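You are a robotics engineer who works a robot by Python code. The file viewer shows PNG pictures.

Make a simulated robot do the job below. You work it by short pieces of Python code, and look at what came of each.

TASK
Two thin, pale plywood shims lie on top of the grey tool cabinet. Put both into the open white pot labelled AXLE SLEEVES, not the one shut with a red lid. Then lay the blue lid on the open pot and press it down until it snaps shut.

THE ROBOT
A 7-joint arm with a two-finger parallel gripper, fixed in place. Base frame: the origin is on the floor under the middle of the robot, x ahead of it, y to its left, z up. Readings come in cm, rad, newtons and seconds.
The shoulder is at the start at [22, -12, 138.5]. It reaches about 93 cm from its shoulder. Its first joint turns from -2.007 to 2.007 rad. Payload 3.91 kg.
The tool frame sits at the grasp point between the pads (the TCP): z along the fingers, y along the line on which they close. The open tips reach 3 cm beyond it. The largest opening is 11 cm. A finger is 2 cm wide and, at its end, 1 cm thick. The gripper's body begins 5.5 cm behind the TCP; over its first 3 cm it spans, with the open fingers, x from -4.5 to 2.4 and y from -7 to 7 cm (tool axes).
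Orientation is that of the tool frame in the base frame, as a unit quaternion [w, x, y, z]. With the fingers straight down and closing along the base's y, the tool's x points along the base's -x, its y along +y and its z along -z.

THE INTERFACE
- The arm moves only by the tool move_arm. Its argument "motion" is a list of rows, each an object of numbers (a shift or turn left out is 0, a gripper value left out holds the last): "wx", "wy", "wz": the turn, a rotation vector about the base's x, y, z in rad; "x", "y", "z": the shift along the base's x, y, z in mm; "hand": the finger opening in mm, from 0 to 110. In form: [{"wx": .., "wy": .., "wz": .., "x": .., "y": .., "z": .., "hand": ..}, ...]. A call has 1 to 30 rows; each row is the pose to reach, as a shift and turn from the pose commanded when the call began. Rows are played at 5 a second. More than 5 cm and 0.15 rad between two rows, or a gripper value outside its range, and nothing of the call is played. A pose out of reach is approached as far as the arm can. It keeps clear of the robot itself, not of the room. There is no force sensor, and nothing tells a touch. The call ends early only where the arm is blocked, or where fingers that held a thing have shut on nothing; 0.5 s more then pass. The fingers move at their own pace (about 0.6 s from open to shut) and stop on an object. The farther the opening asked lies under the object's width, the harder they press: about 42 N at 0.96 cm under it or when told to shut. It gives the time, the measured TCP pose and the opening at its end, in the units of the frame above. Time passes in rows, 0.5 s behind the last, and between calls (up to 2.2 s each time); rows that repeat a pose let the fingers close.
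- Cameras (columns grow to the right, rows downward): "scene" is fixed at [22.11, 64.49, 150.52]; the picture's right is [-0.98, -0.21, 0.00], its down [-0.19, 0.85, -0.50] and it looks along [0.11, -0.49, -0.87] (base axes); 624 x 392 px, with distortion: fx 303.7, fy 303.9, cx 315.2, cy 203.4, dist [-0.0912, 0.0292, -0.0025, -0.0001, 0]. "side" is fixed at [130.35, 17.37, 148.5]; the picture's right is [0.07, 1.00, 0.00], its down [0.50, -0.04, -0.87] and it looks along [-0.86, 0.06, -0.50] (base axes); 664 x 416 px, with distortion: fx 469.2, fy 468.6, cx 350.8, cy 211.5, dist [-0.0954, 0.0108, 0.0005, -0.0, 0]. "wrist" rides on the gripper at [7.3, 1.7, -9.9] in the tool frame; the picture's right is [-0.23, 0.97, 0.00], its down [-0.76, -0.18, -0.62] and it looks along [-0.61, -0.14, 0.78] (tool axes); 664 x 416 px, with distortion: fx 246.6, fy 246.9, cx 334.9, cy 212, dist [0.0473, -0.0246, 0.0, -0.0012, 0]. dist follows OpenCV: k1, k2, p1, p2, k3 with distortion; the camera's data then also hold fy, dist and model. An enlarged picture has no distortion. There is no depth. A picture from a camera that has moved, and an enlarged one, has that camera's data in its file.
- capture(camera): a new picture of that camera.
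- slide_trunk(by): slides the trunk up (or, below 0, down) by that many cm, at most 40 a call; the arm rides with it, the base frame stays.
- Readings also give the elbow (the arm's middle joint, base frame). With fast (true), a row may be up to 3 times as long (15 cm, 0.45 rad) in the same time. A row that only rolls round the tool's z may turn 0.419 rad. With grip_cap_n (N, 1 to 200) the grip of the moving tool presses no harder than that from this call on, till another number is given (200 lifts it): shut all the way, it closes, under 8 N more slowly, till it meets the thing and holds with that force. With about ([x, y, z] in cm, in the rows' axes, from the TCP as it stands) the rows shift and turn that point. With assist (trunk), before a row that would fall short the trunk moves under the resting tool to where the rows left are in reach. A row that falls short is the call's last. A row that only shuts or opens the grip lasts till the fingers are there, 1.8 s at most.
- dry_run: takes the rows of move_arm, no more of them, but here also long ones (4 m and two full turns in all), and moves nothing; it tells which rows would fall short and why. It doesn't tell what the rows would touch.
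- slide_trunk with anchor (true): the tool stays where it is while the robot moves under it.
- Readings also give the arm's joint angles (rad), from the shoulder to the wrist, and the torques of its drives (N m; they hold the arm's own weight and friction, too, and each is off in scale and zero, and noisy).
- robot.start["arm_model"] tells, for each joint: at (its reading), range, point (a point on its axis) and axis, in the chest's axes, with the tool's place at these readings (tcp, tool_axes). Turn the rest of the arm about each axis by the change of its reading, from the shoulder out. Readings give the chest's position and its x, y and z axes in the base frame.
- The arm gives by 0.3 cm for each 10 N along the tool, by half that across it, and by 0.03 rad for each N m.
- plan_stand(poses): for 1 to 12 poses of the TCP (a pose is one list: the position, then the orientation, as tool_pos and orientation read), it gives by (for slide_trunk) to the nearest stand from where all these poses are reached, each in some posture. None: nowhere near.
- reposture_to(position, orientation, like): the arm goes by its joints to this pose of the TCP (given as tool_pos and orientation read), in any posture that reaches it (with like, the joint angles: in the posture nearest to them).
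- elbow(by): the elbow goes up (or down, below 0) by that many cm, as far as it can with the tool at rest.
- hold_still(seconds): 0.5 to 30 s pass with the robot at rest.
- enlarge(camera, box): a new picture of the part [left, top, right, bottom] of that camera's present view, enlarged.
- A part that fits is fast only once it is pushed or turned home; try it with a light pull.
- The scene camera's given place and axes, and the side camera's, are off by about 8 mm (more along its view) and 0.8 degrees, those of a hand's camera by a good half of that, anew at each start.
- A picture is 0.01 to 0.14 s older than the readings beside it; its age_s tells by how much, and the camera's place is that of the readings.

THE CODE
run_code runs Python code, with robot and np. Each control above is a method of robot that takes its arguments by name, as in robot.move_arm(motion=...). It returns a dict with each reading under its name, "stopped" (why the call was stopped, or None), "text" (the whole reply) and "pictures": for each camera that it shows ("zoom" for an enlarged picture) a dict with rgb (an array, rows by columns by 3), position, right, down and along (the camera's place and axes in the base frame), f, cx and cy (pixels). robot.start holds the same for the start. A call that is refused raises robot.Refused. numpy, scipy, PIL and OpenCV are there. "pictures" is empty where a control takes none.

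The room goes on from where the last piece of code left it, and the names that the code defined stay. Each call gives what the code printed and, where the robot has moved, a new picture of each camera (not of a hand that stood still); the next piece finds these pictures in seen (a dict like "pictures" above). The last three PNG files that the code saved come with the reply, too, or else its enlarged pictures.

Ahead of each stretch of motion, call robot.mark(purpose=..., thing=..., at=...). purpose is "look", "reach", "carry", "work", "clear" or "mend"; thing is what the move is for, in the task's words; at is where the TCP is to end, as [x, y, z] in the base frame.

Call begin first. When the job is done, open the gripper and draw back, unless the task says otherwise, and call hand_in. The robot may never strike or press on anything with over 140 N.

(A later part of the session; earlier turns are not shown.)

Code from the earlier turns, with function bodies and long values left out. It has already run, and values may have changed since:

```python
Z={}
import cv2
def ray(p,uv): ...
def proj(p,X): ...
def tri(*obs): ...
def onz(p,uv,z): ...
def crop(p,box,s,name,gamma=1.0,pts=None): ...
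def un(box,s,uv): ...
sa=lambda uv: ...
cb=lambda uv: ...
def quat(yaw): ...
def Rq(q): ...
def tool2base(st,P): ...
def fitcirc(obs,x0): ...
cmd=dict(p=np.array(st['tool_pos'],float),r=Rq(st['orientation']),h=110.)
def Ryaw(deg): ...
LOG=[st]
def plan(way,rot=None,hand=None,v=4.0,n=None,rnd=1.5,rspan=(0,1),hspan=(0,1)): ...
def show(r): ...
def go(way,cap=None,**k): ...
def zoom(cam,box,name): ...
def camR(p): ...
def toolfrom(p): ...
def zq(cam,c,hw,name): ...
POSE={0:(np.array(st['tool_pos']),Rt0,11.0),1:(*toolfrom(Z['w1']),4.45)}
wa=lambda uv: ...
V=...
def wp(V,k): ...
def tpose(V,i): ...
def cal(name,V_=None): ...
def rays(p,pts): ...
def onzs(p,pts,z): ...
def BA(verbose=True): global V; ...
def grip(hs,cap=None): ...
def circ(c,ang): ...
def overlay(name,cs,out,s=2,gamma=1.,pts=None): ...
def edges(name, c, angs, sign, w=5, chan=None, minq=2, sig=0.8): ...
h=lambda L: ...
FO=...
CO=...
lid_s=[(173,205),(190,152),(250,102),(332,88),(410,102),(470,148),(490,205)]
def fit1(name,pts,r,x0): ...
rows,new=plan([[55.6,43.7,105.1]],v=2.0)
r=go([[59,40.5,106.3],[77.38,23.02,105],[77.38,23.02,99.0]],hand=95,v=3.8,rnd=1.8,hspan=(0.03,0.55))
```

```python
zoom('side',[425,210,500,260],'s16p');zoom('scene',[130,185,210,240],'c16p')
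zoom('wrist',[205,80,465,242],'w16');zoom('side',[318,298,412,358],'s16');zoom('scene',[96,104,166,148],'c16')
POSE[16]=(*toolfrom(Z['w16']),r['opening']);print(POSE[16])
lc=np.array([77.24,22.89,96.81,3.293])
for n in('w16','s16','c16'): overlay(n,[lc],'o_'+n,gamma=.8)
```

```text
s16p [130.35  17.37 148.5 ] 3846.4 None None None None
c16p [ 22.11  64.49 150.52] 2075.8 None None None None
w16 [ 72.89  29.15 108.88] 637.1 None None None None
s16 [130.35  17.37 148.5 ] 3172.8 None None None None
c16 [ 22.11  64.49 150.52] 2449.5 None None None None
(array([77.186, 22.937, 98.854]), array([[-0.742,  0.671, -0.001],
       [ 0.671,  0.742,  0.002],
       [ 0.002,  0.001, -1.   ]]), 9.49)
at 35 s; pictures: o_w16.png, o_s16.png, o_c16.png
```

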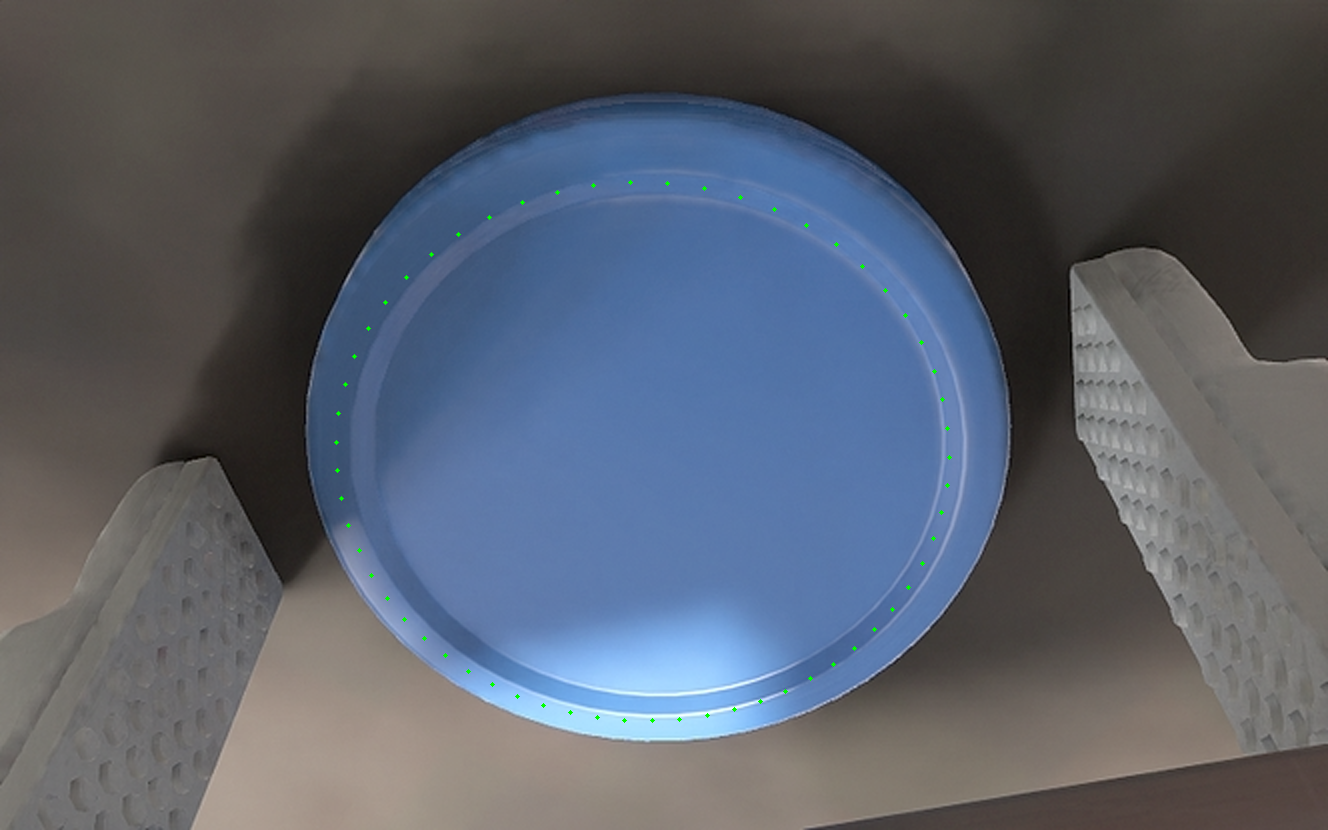

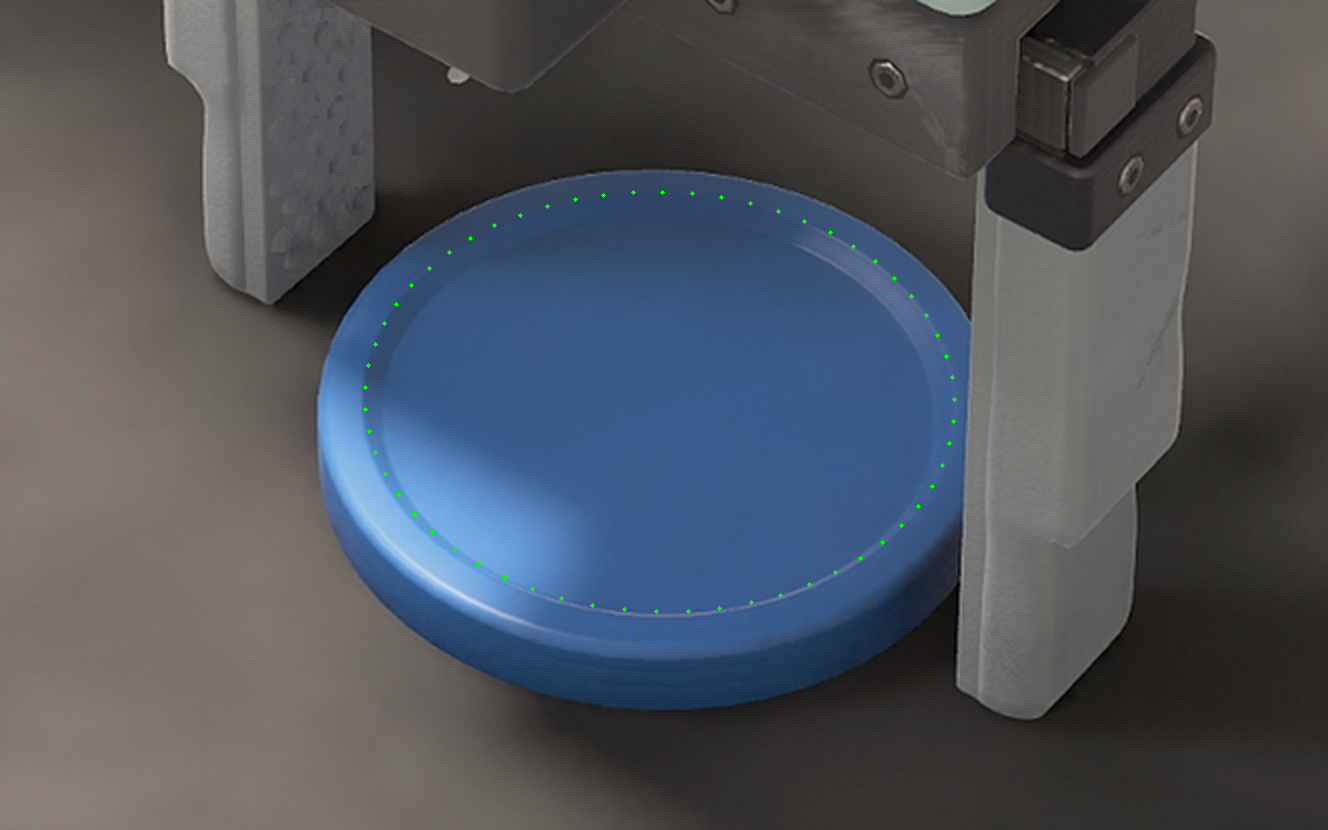

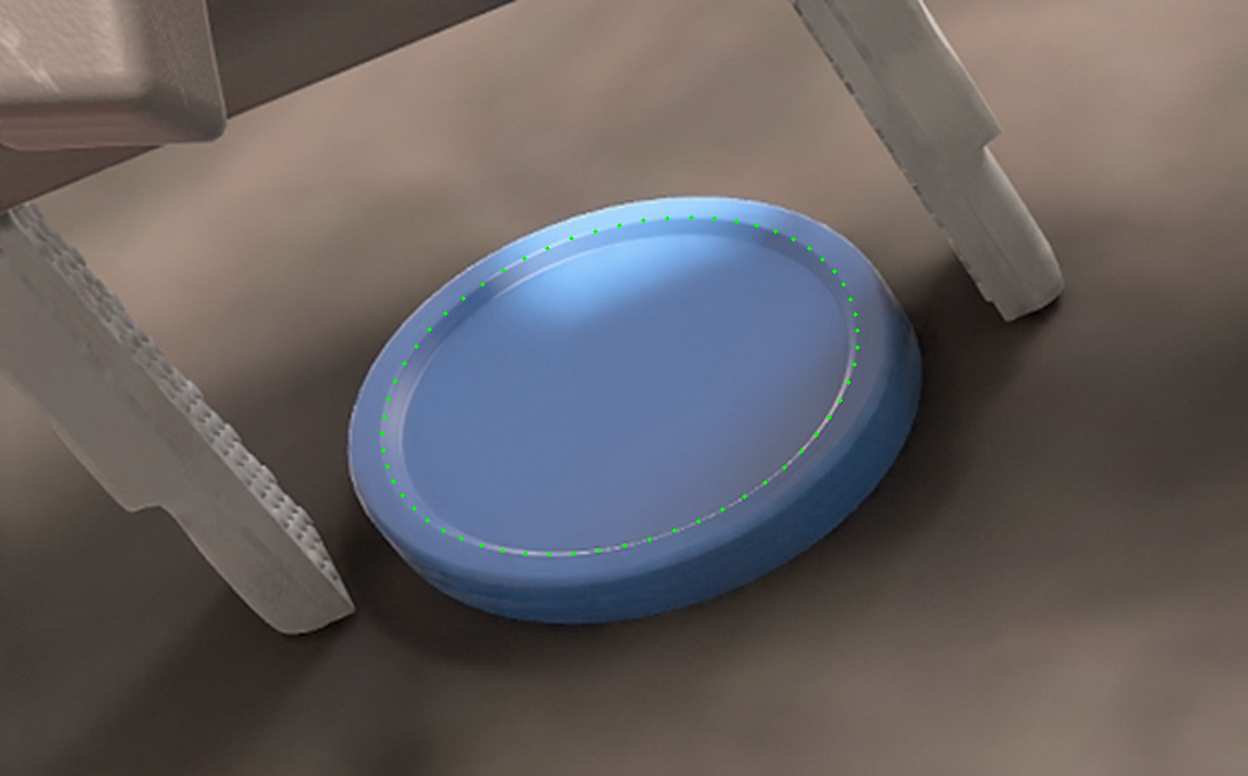

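```python
FO+=[(n,sx,sy,h([u])[0]) for n,sx,sy,u in [('w16',1,-1,(217,457)),('w16',-1,-1,(284,587)),('w16',1,1,(1070,265)),('w16',-1,1,(1077,435)),
 ('s16',-1,-1,(270,305)),('s16',1,-1,(376,212)),('s16',-1,1,(956,687)),('c16',1,1,(356,611)),('c16',1,-1,(1007,322))]]
V['lid']=lc.copy()
CO+=[('w16','lid',h([(351,440),(358,510),(400,603),(480,675),(570,708),(655,716),(760,702),(850,660),(930,572),(965,440),(940,330),(860,232),(760,182),(660,171)])),
('s15l','lid',[(u-3,v) for u,v in lid_s]),('s16','lid',h([(660,615),(760,603),(590,607)])),('c16','lid',h([(383,430),(430,328),(524,258),(690,217),(800,243),(855,345),(817,432),(720,510),(560,554),(470,541)]))]
# pot anew: shift of the old edge points by image matching
def shift(a,b,box):
    A=cv2.cvtColor(Z[a]['rgb'],cv2.COLOR_RGB2GRAY).astype(np.float32);B=cv2.cvtColor(Z[b]['rgb'],cv2.COLOR_RGB2GRAY).astype(np.float32)
    g=lambda I:np.hypot(cv2.Sobel(cv2.GaussianBlur(I,(0,0),1.2),-1,1,0),cv2.Sobel(cv2.GaussianBlur(I,(0,0),1.2),-1,0,1))
    m=cv2.matchTemplate(g(B)[box[1]-15:box[3]+15,box[0]-15:box[2]+15],g(A)[box[1]:box[3],box[0]:box[2]],cv2.TM_CCOEFF_NORMED)
    m=cv2.resize(m,None,fx=10,fy=10,interpolation=cv2.INTER_CUBIC);j,i=np.unravel_index(m.argmax(),m.shape);return np.array([(i+.5)/10-15.5,(j+.5)/10-15.5])
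ds=shift('s_pot','s16p',(150,35,495,385));dc=shift('c_pot','c16p',(140,35,485,350));print(ds,dc)
V['rin2']=V['rin'].copy()
CO+=[('s16p','rin2',np.array(CO[2][2])+ds),('c16p','rin2',np.array(CO[1][2])+dc)]
BA(['zt','lid','rin','rin2','e16','wrist'])
t,Rt,o=tpose(V,16);print(t,'lid in tool',Rt.T@(V['lid'][:3]-t))
zoom('side',[440,268,515,335],'s_red')
overlay('s_red',[],'a');overlay('c_red',[],'b');overlay('c16p',[V['rin2']],'c')
```

```text
[4.25 1.85] [-4.35  1.85]
w16 -1 -1 [0.103 1.391]
w16 -1 1 [-0.423 -2.75 ]
s16 1 -1 [-0.289  1.283]
sk0 K0 [ 1.497 -2.162]
ck0 K0 [-0.433 -1.97 ]
sk1 K1 [0.497 2.308]
ck1 K1 [1.594 0.561]
w4 rin 13 -0.012 0.012
c_pot rin 12 0.007 0.023
s_pot rin 10 0.005 0.014
w4 flo 7 0.004 0.018
c_pot flo 6 -0.000 0.018
w16 lid 14 0.023 0.035
s15l lid 7 -0.002 0.027
s16 lid 3 0.004 0.007
c16 lid 10 -0.018 0.008
s16p rin2 10 -0.002 0.012
c16p rin2 12 0.001 0.024
cost 77.08665262952682
wrist [ 0.245  0.385  0.386 -0.006 -0.005  0.004] +- [0.044 0.044 0.03  0.003 0.003 0.001]
zt [95.88] +- [0.033]
rin [ 55.425  43.603 100.558   3.396] +- [0.041 0.044 0.031 0.007]
lid [77.286 22.917 96.776  3.313] +- [0.032 0.035 0.03  0.006]
rin2 [ 55.515  43.685 100.56    3.4  ] +- [0.041 0.044 0.031 0.007]
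e16 [-0.071 -0.08   0.05   0.001  0.001  0.     0.001] +- [0.033 0.035 0.031 0.002 0.002 0.002 0.023]
[77.115 22.857 98.904] lid in tool [-0.094  0.157  2.128]
s_red [130.35  17.37 148.5 ] 2818.3 None None None None
at 35 s; pictures: a.png, b.png, c.png
```

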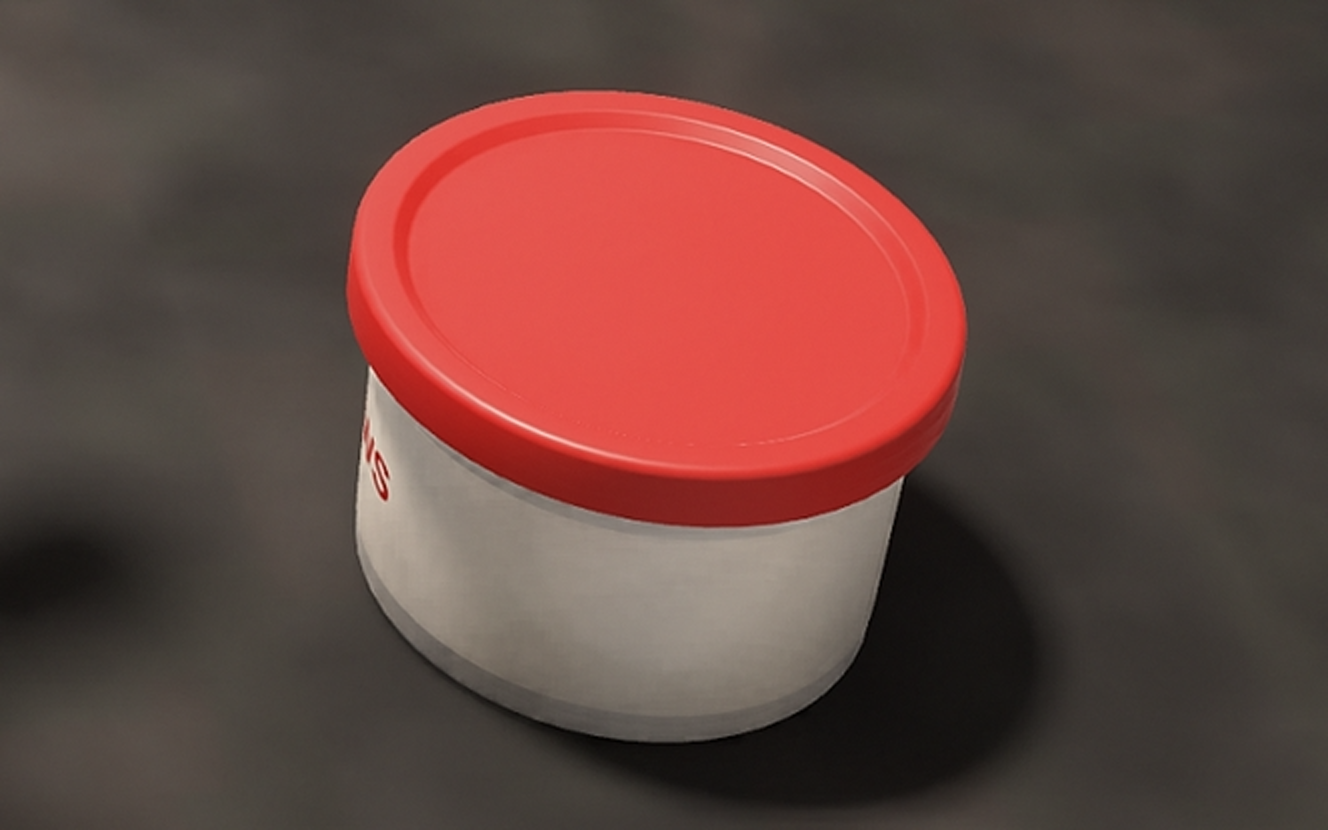

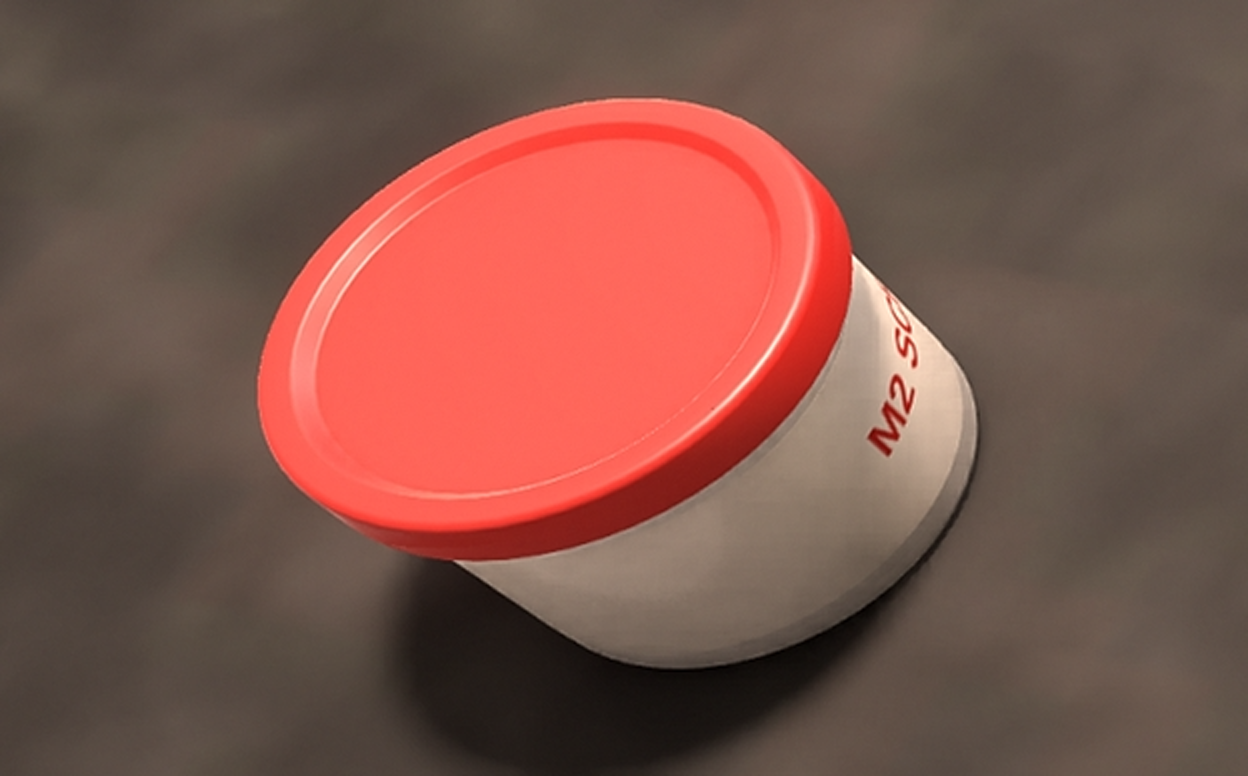

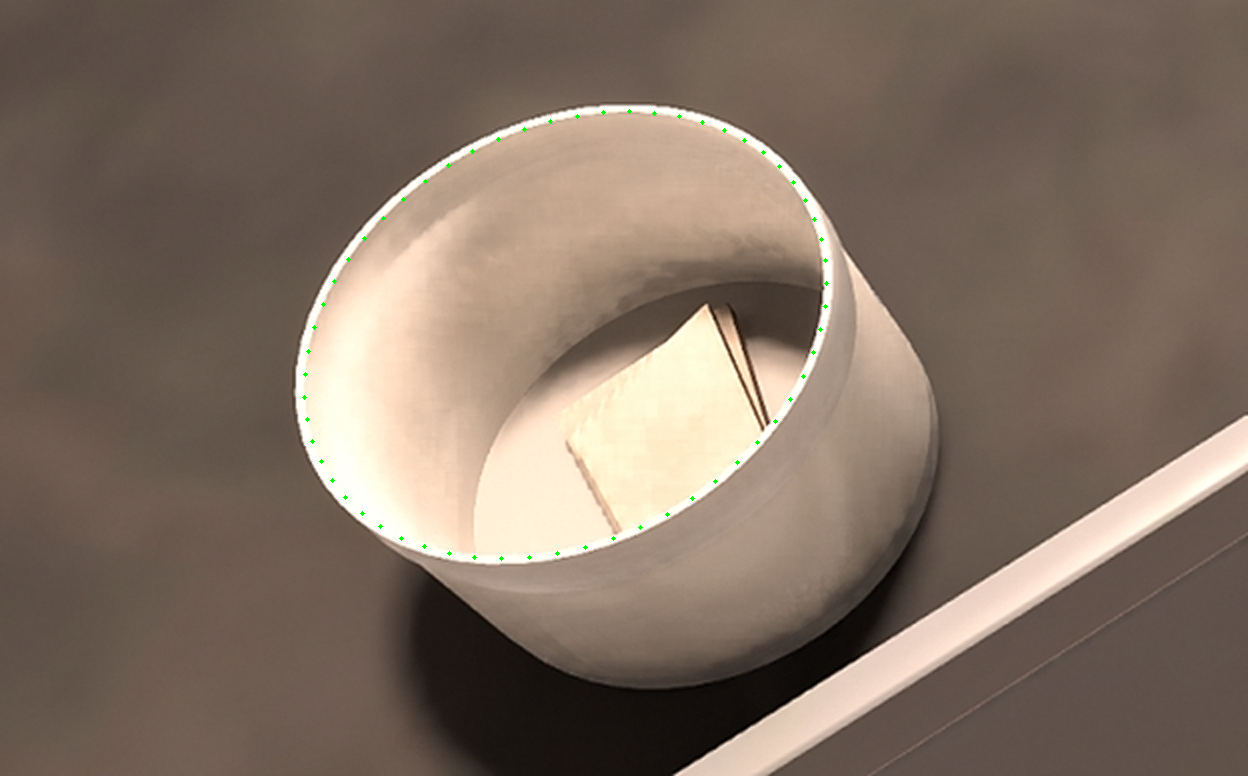

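```python
red_s=h([(393,240),(420,172),(500,122),(600,109),(700,119),(800,158),(880,220),(926,320),(880,405),(730,446)])
red_c=h([(292,385),(325,280),(400,200),(500,145),(620,122),(720,142),(779,240),(745,345),(640,438),(540,482),(440,496)])
redc,sd=fitcirc([(cal('s_red'),red_s),(cal('c_red'),red_c)],[75,41,100.8,3.3]);print('red',redc,sd)
robot.mark(purpose='reach',thing='blue lid',at=[77.28,22.92,99.0])
r=robot.move_arm(motion=[dict(x=1.3,y=.3,z=.8,hand=hh) for hh in (86,78,72,65,65)])
cmd['p']=cmd['p']+[.13,.03,.08];cmd['h']=65.;show(r)
zoom('wrist',[205,80,465,242],'w17');zoom('side',[318,298,412,358],'s17')
POSE[17]=(*toolfrom(Z['w17']),r['opening'])
```

```text
red [ 75.012  40.631 100.92    3.311] 0.026203796241025524
17 t 36.9 stopped None cmd [77.51 23.05 99.08] pos [77.35, 22.83, 99.1] q [-0.002, 0.358, 0.934, 0.001] open 7.72 
  q [-0.522, 1.422, 0.094, 0.916, -0.124, 0.808, 1.353] 
  tau [0.17, -27.89, -0.45, -5.37, 0.04, -0.1, 0.13] chest [22.2, 0.04, 138.36]
w17 [ 73.19  29.06 109.  ] 637.1 None None None None
s17 [130.35  17.37 148.5 ] 3172.8 None None None None
at 37 s; pictures: scene, wrist, side, w17.png, s17.png
```

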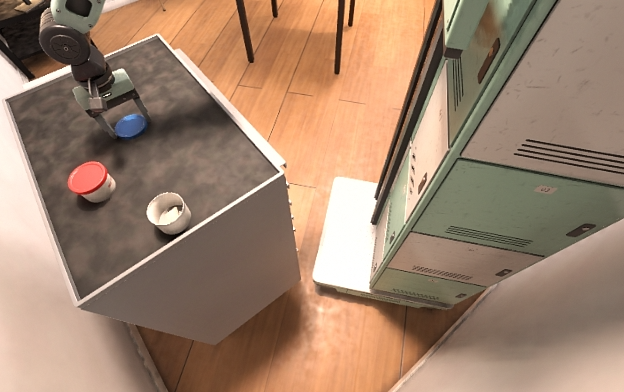

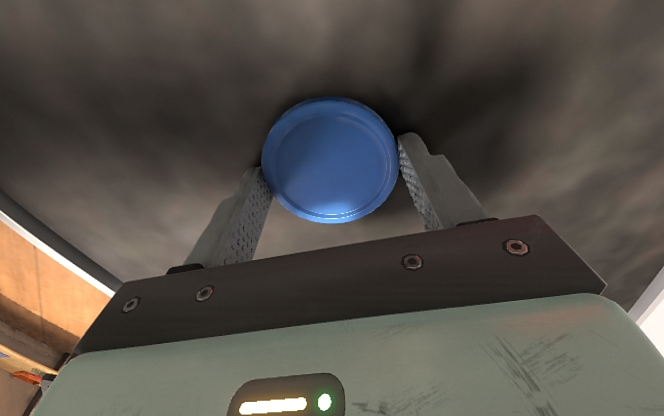

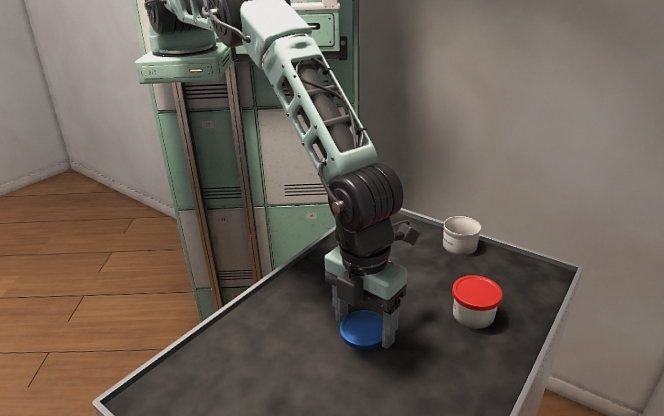

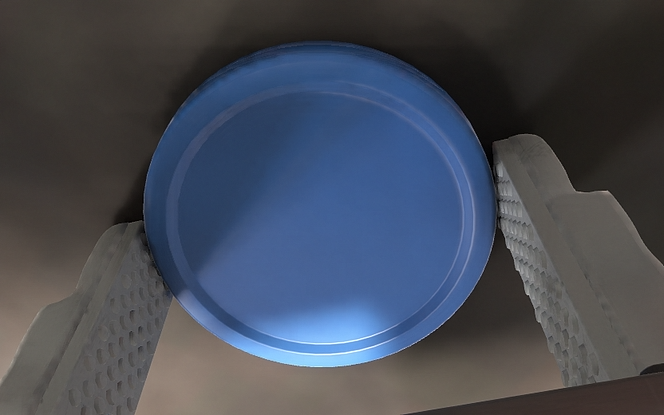

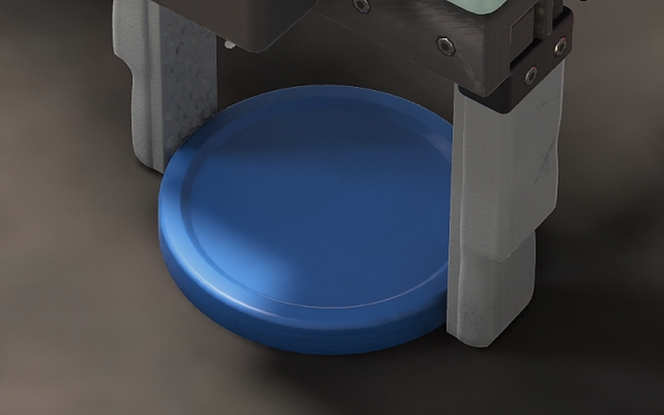

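```python
robot.mark(purpose='carry',thing='blue lid',at=[55.52,43.68,103.6])
r=go([[77.3,23.3,105.5],[57,42.5,107],[55.66,43.76,106.3],[55.66,43.76,104.5]],v=3.8,rnd=1.3)
zoom('wrist',[205,70,465,232],'w18');zoom('side',[420,198,505,258],'s18');zoom('scene',[122,178,212,240],'c18')
POSE[18]=(*toolfrom(Z['w18']),r['opening']);print(POSE[18])
for n in('w18','s18','c18'): overlay(n,[],'o_'+n,gamma=.75)
```

```text
18 t 39.9 stopped None cmd [ 55.66  43.76 104.5 ] pos [55.62, 43.86, 104.75] q [-0.002, 0.358, 0.934, 0.0] open 7.72 
  q [-0.995, 1.288, 0.075, 1.035, -0.094, 0.822, 1.81] 
  tau [1.89, -27.11, 0.05, -5.12, 0.06, -0.15, -0.01] chest [22.1, 0.04, 138.5]
w18 [ 51.2   50.08 114.64] 637.1 None None None None
s18 [130.35  17.37 148.5 ] 3206.4 None None None None
c18 [ 22.11  64.49 150.52] 1837.2 None None None None
(array([ 55.478,  43.836, 104.625]), array([[-0.742,  0.67 , -0.003],
       [ 0.67 ,  0.742, -0.002],
       [ 0.001, -0.003, -1.   ]]), 7.72)
at 40 s; pictures: scene, wrist, side, o_w18.png, o_s18.png, o_c18.png
```

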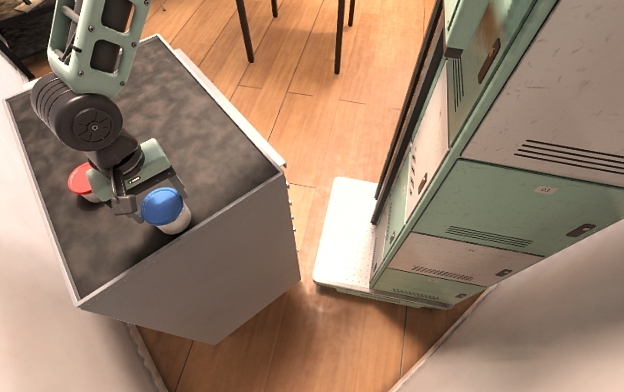

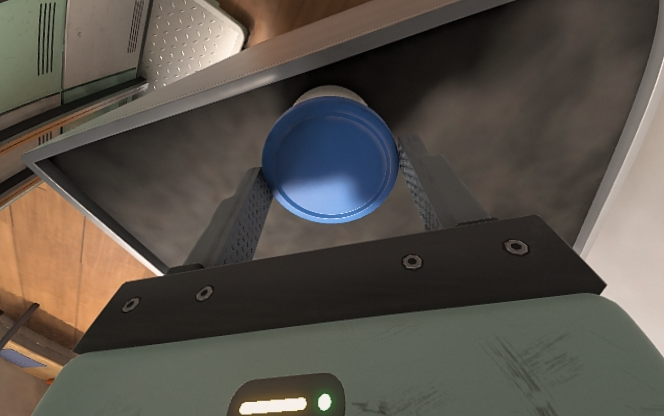

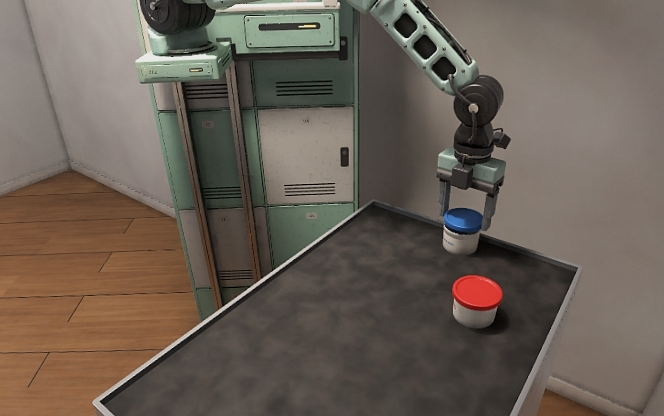

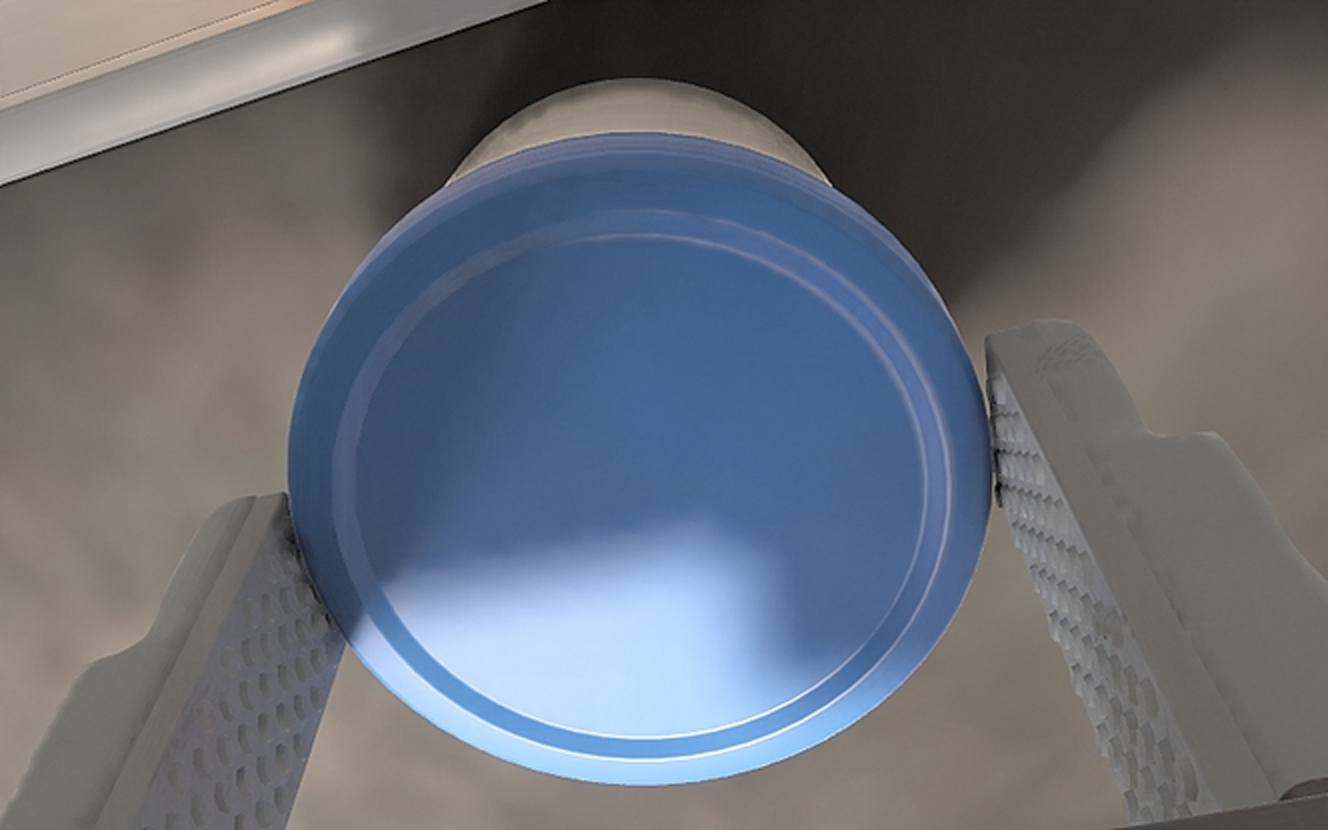

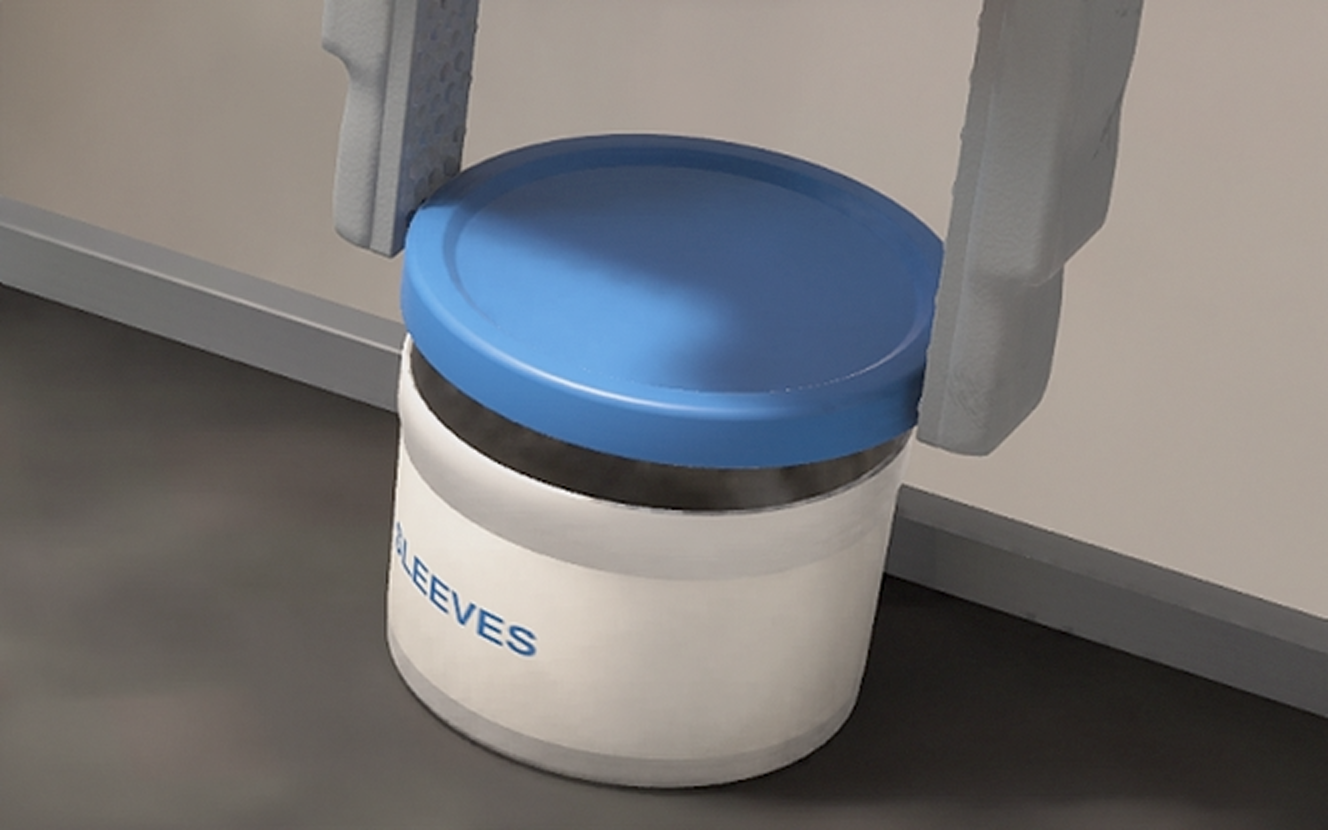

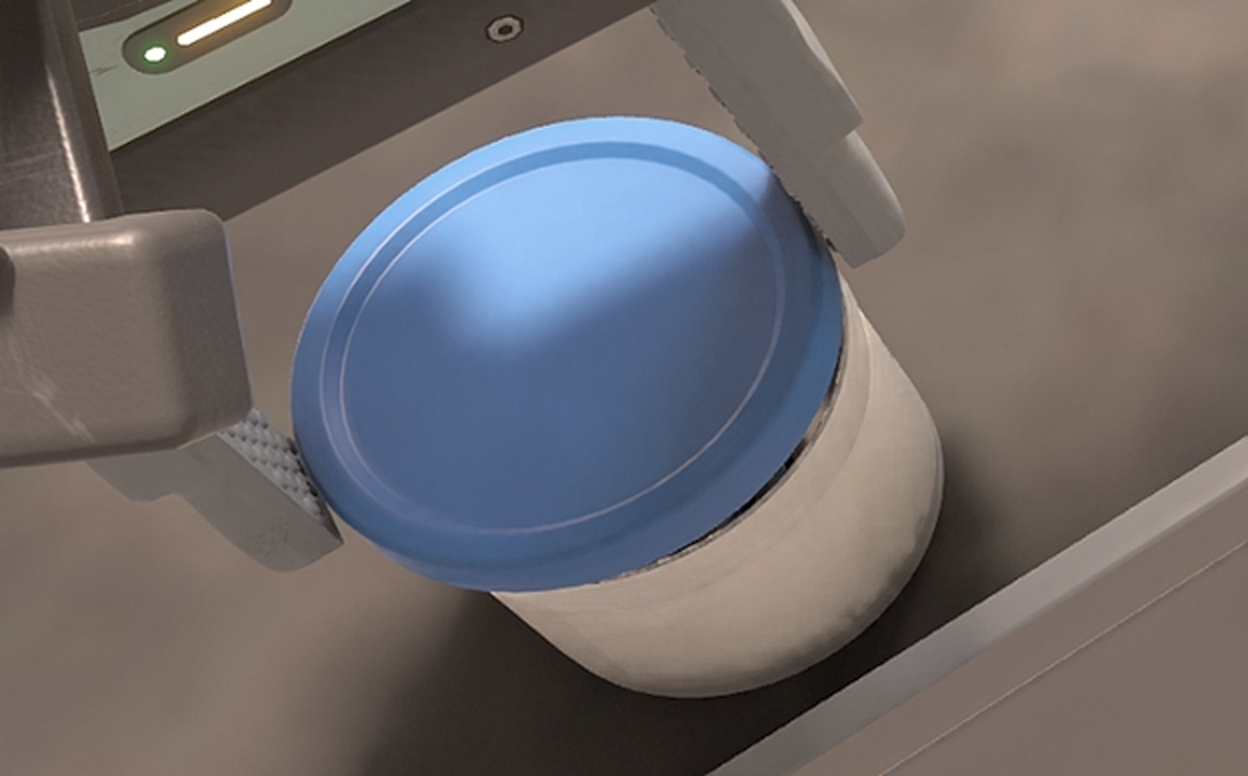

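```python
l_s=h([(441,250),(462,198),(520,164),(630,148),(740,163),(840,200),(905,252),(920,300),(880,360),(790,388),(720,389),(620,372)])
l_c=h([(321,390),(345,295),(400,225),(480,170),(600,141),(700,160),(765,215),(784,290),(760,382),(700,455),(610,510),(510,532),(420,520),(350,470)])
c,sd=fitcirc([(cal('s18'),l_s),(cal('c18'),l_c)],[55.5,43.7,102.4,3.3]);print(c,sd,'pot',V['rin2'],'off',c[:2]-V['rin2'][:2])
l_w=h([(332,480),(350,390),(420,283),(530,222),(635,209),(760,235),(870,310),(947,470),(915,610),(820,710),(650,759),(520,735),(400,650)])
cw,sd=fit1('w18',l_w,3.33,c[:3]);t,Rt,o=tpose(V,18);print(cw,sd,Rt.T@(cw-t))
lid18=c
```

```text
[ 55.488  43.81  102.365   3.27 ] 0.0724332602044284 pot [ 55.515  43.685 100.56    3.4  ] off [-0.027  0.125]
[ 55.45   43.831 102.366] 0.023193995713466375 [ 0.014 -0.014  2.259]
at 40 s; pictures: none, as the robot has not moved
```

```python
robot.mark(purpose='carry',thing='blue lid',at=[55.52,43.68,103.3])
r=go([[55.70,43.63,104.0],[55.70,43.63,103.05]],v=0.45,rnd=0.1)
def look(i,g=.75):
    zoom('wrist',[205,70,465,232],f'w{i}');zoom('side',[420,198,505,258],f's{i}');zoom('scene',[122,178,212,240],f'c{i}')
    POSE[i]=(*toolfrom(Z[f'w{i}']),LOG[-1]['opening']);print(POSE[i])
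    home=np.r_[V['rin2'][:2],100.92,3.31]
    for n in(f'w{i}',f's{i}',f'c{i}'): overlay(n,[home],'o_'+n,gamma=g)
look(19)
```

```text
19 t 41.2 stopped None cmd [ 55.7   43.63 103.05] pos [55.58, 43.67, 103.44] q [-0.002, 0.358, 0.934, 0.0] open 7.72 
  q [-0.993, 1.314, 0.072, 1.023, -0.093, 0.808, 1.806] 
  tau [1.58, -27.83, -0.25, -4.96, -0.12, -0.28, 0.11] chest [22.09, 0.03, 138.5]
w19 [ 51.33  49.78 113.31] 637.1 None None None None
s19 [130.35  17.37 148.5 ] 3206.4 None None None None
c19 [ 22.11  64.49 150.52] 1837.2 None None None None
(array([ 55.599,  43.551, 103.282]), array([[-0.742,  0.67 , -0.004],
       [ 0.67 ,  0.742, -0.   ],
       [ 0.003, -0.003, -1.   ]]), 7.72)
at 41 s; pictures: scene, wrist, side, o_w19.png, o_s19.png, o_c19.png
```

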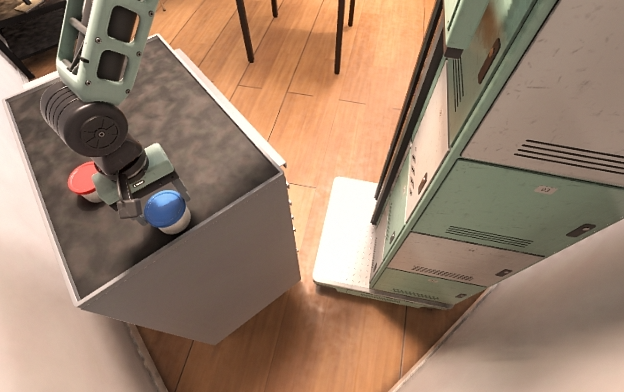

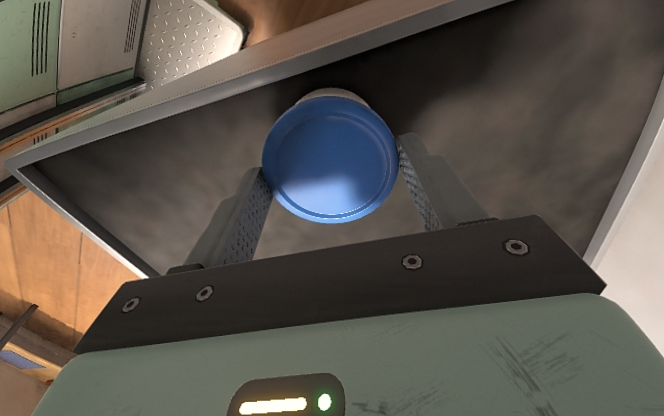

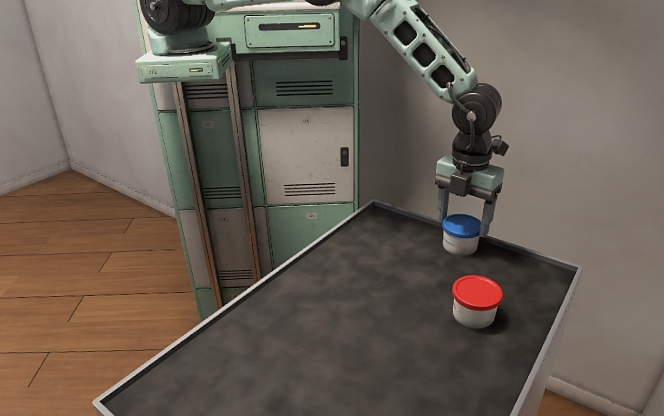

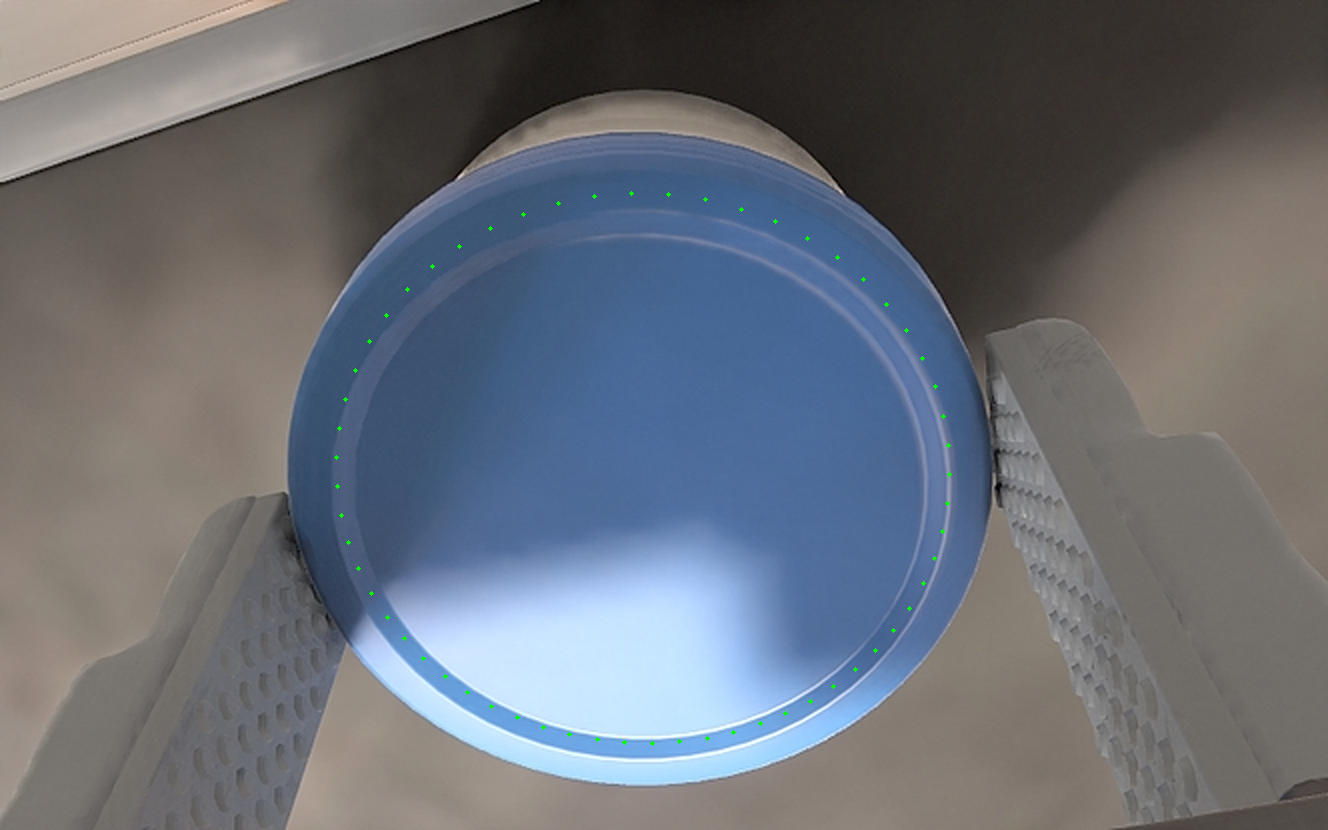

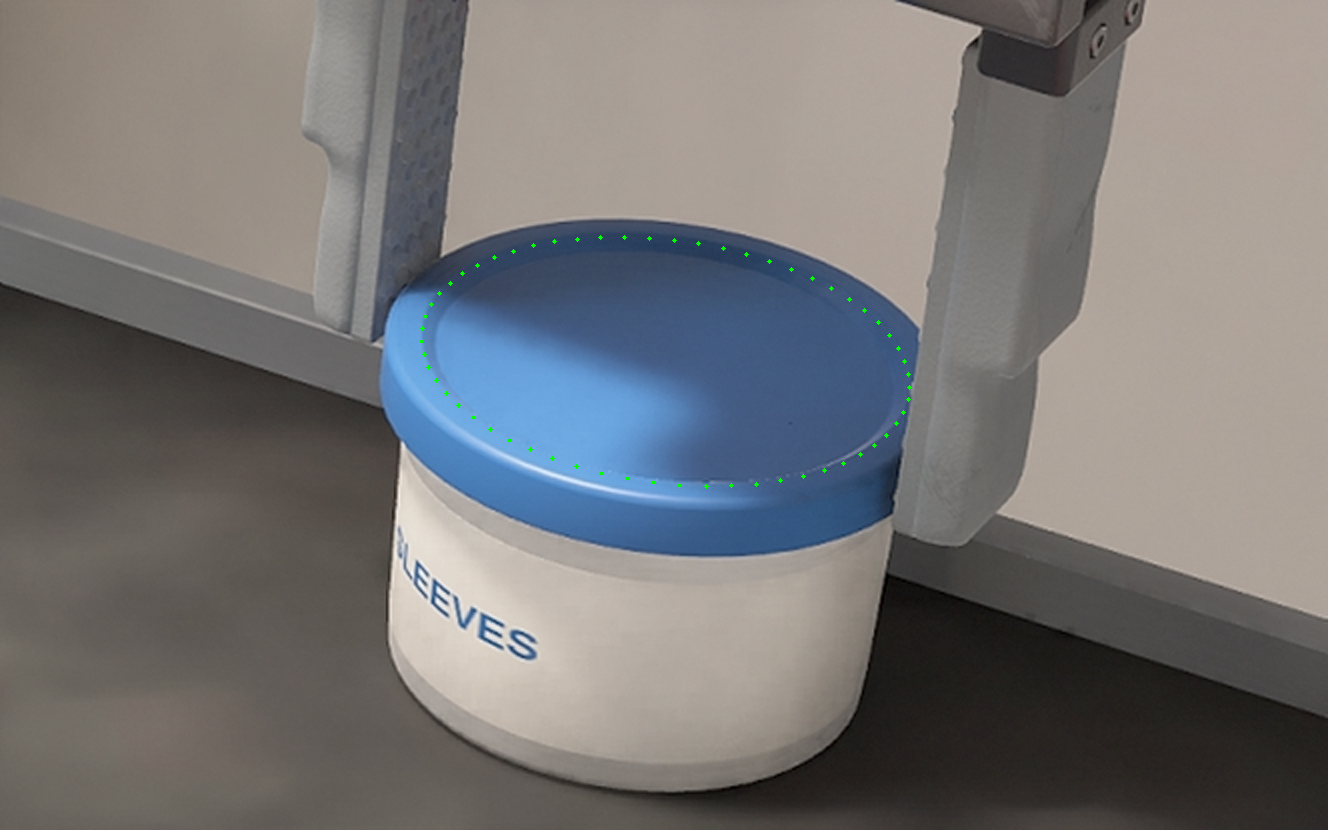

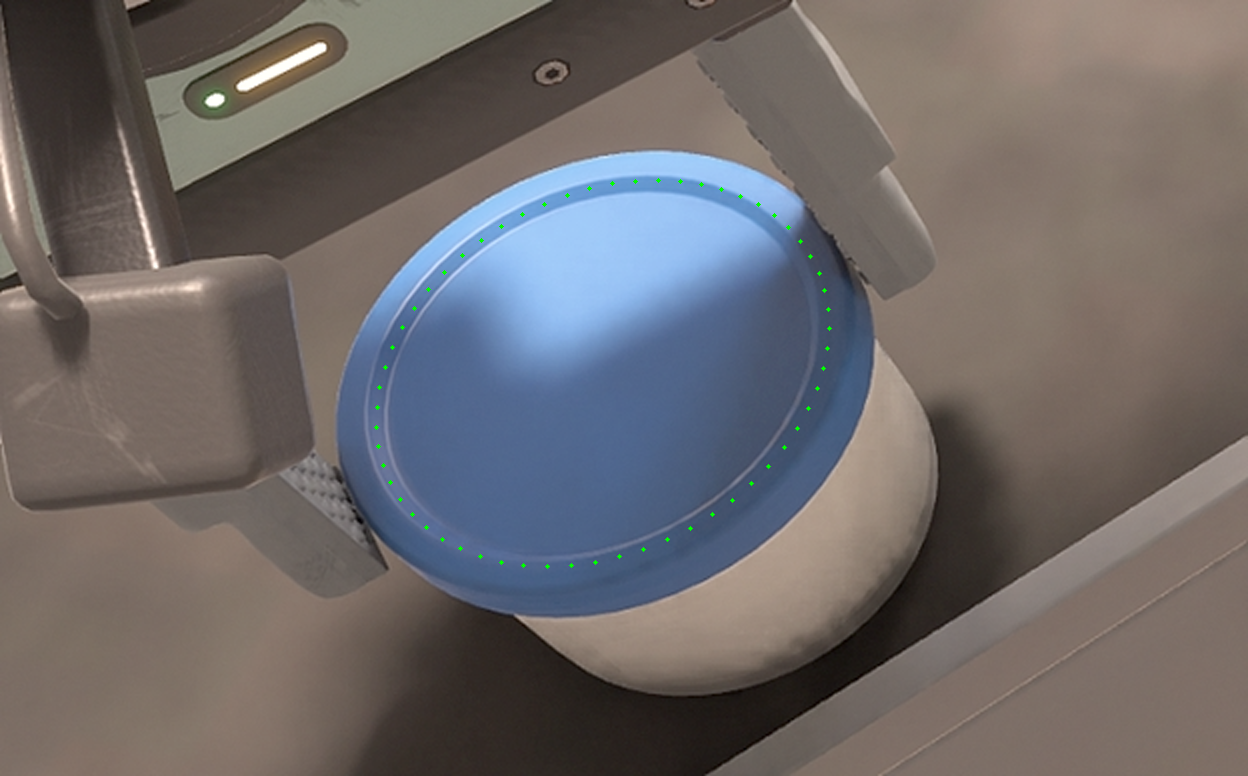

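```python
robot.mark(purpose='work',thing='blue lid',at=[55.55,43.65,103.0])
r=go([[55.68,43.63,101.5]],v=0.4)
look(20)
```

```text
20 t 42.4 stopped None cmd [ 55.68  43.63 101.5 ] pos [55.74, 43.72, 103.07] q [-0.002, 0.358, 0.934, 0.001] open 7.72 
  q [-0.993, 1.328, 0.072, 1.0, -0.091, 0.815, 1.805] 
  tau [0.41, -8.77, -0.6, -0.93, 0.17, -1.28, 0.07] chest [21.99, -0.12, 138.48]
w20 [ 51.55  50.06 113.16] 637.1 None None None None
s20 [130.35  17.37 148.5 ] 3206.4 None None None None
c20 [ 22.11  64.49 150.52] 1837.2 None None None None
(array([ 55.824,  43.839, 103.13 ]), array([[-0.741,  0.671, -0.003],
       [ 0.671,  0.741,  0.001],
       [ 0.003, -0.001, -1.   ]]), 7.72)
at 42 s; pictures: scene, wrist, side, o_w20.png, o_s20.png, o_c20.png
```

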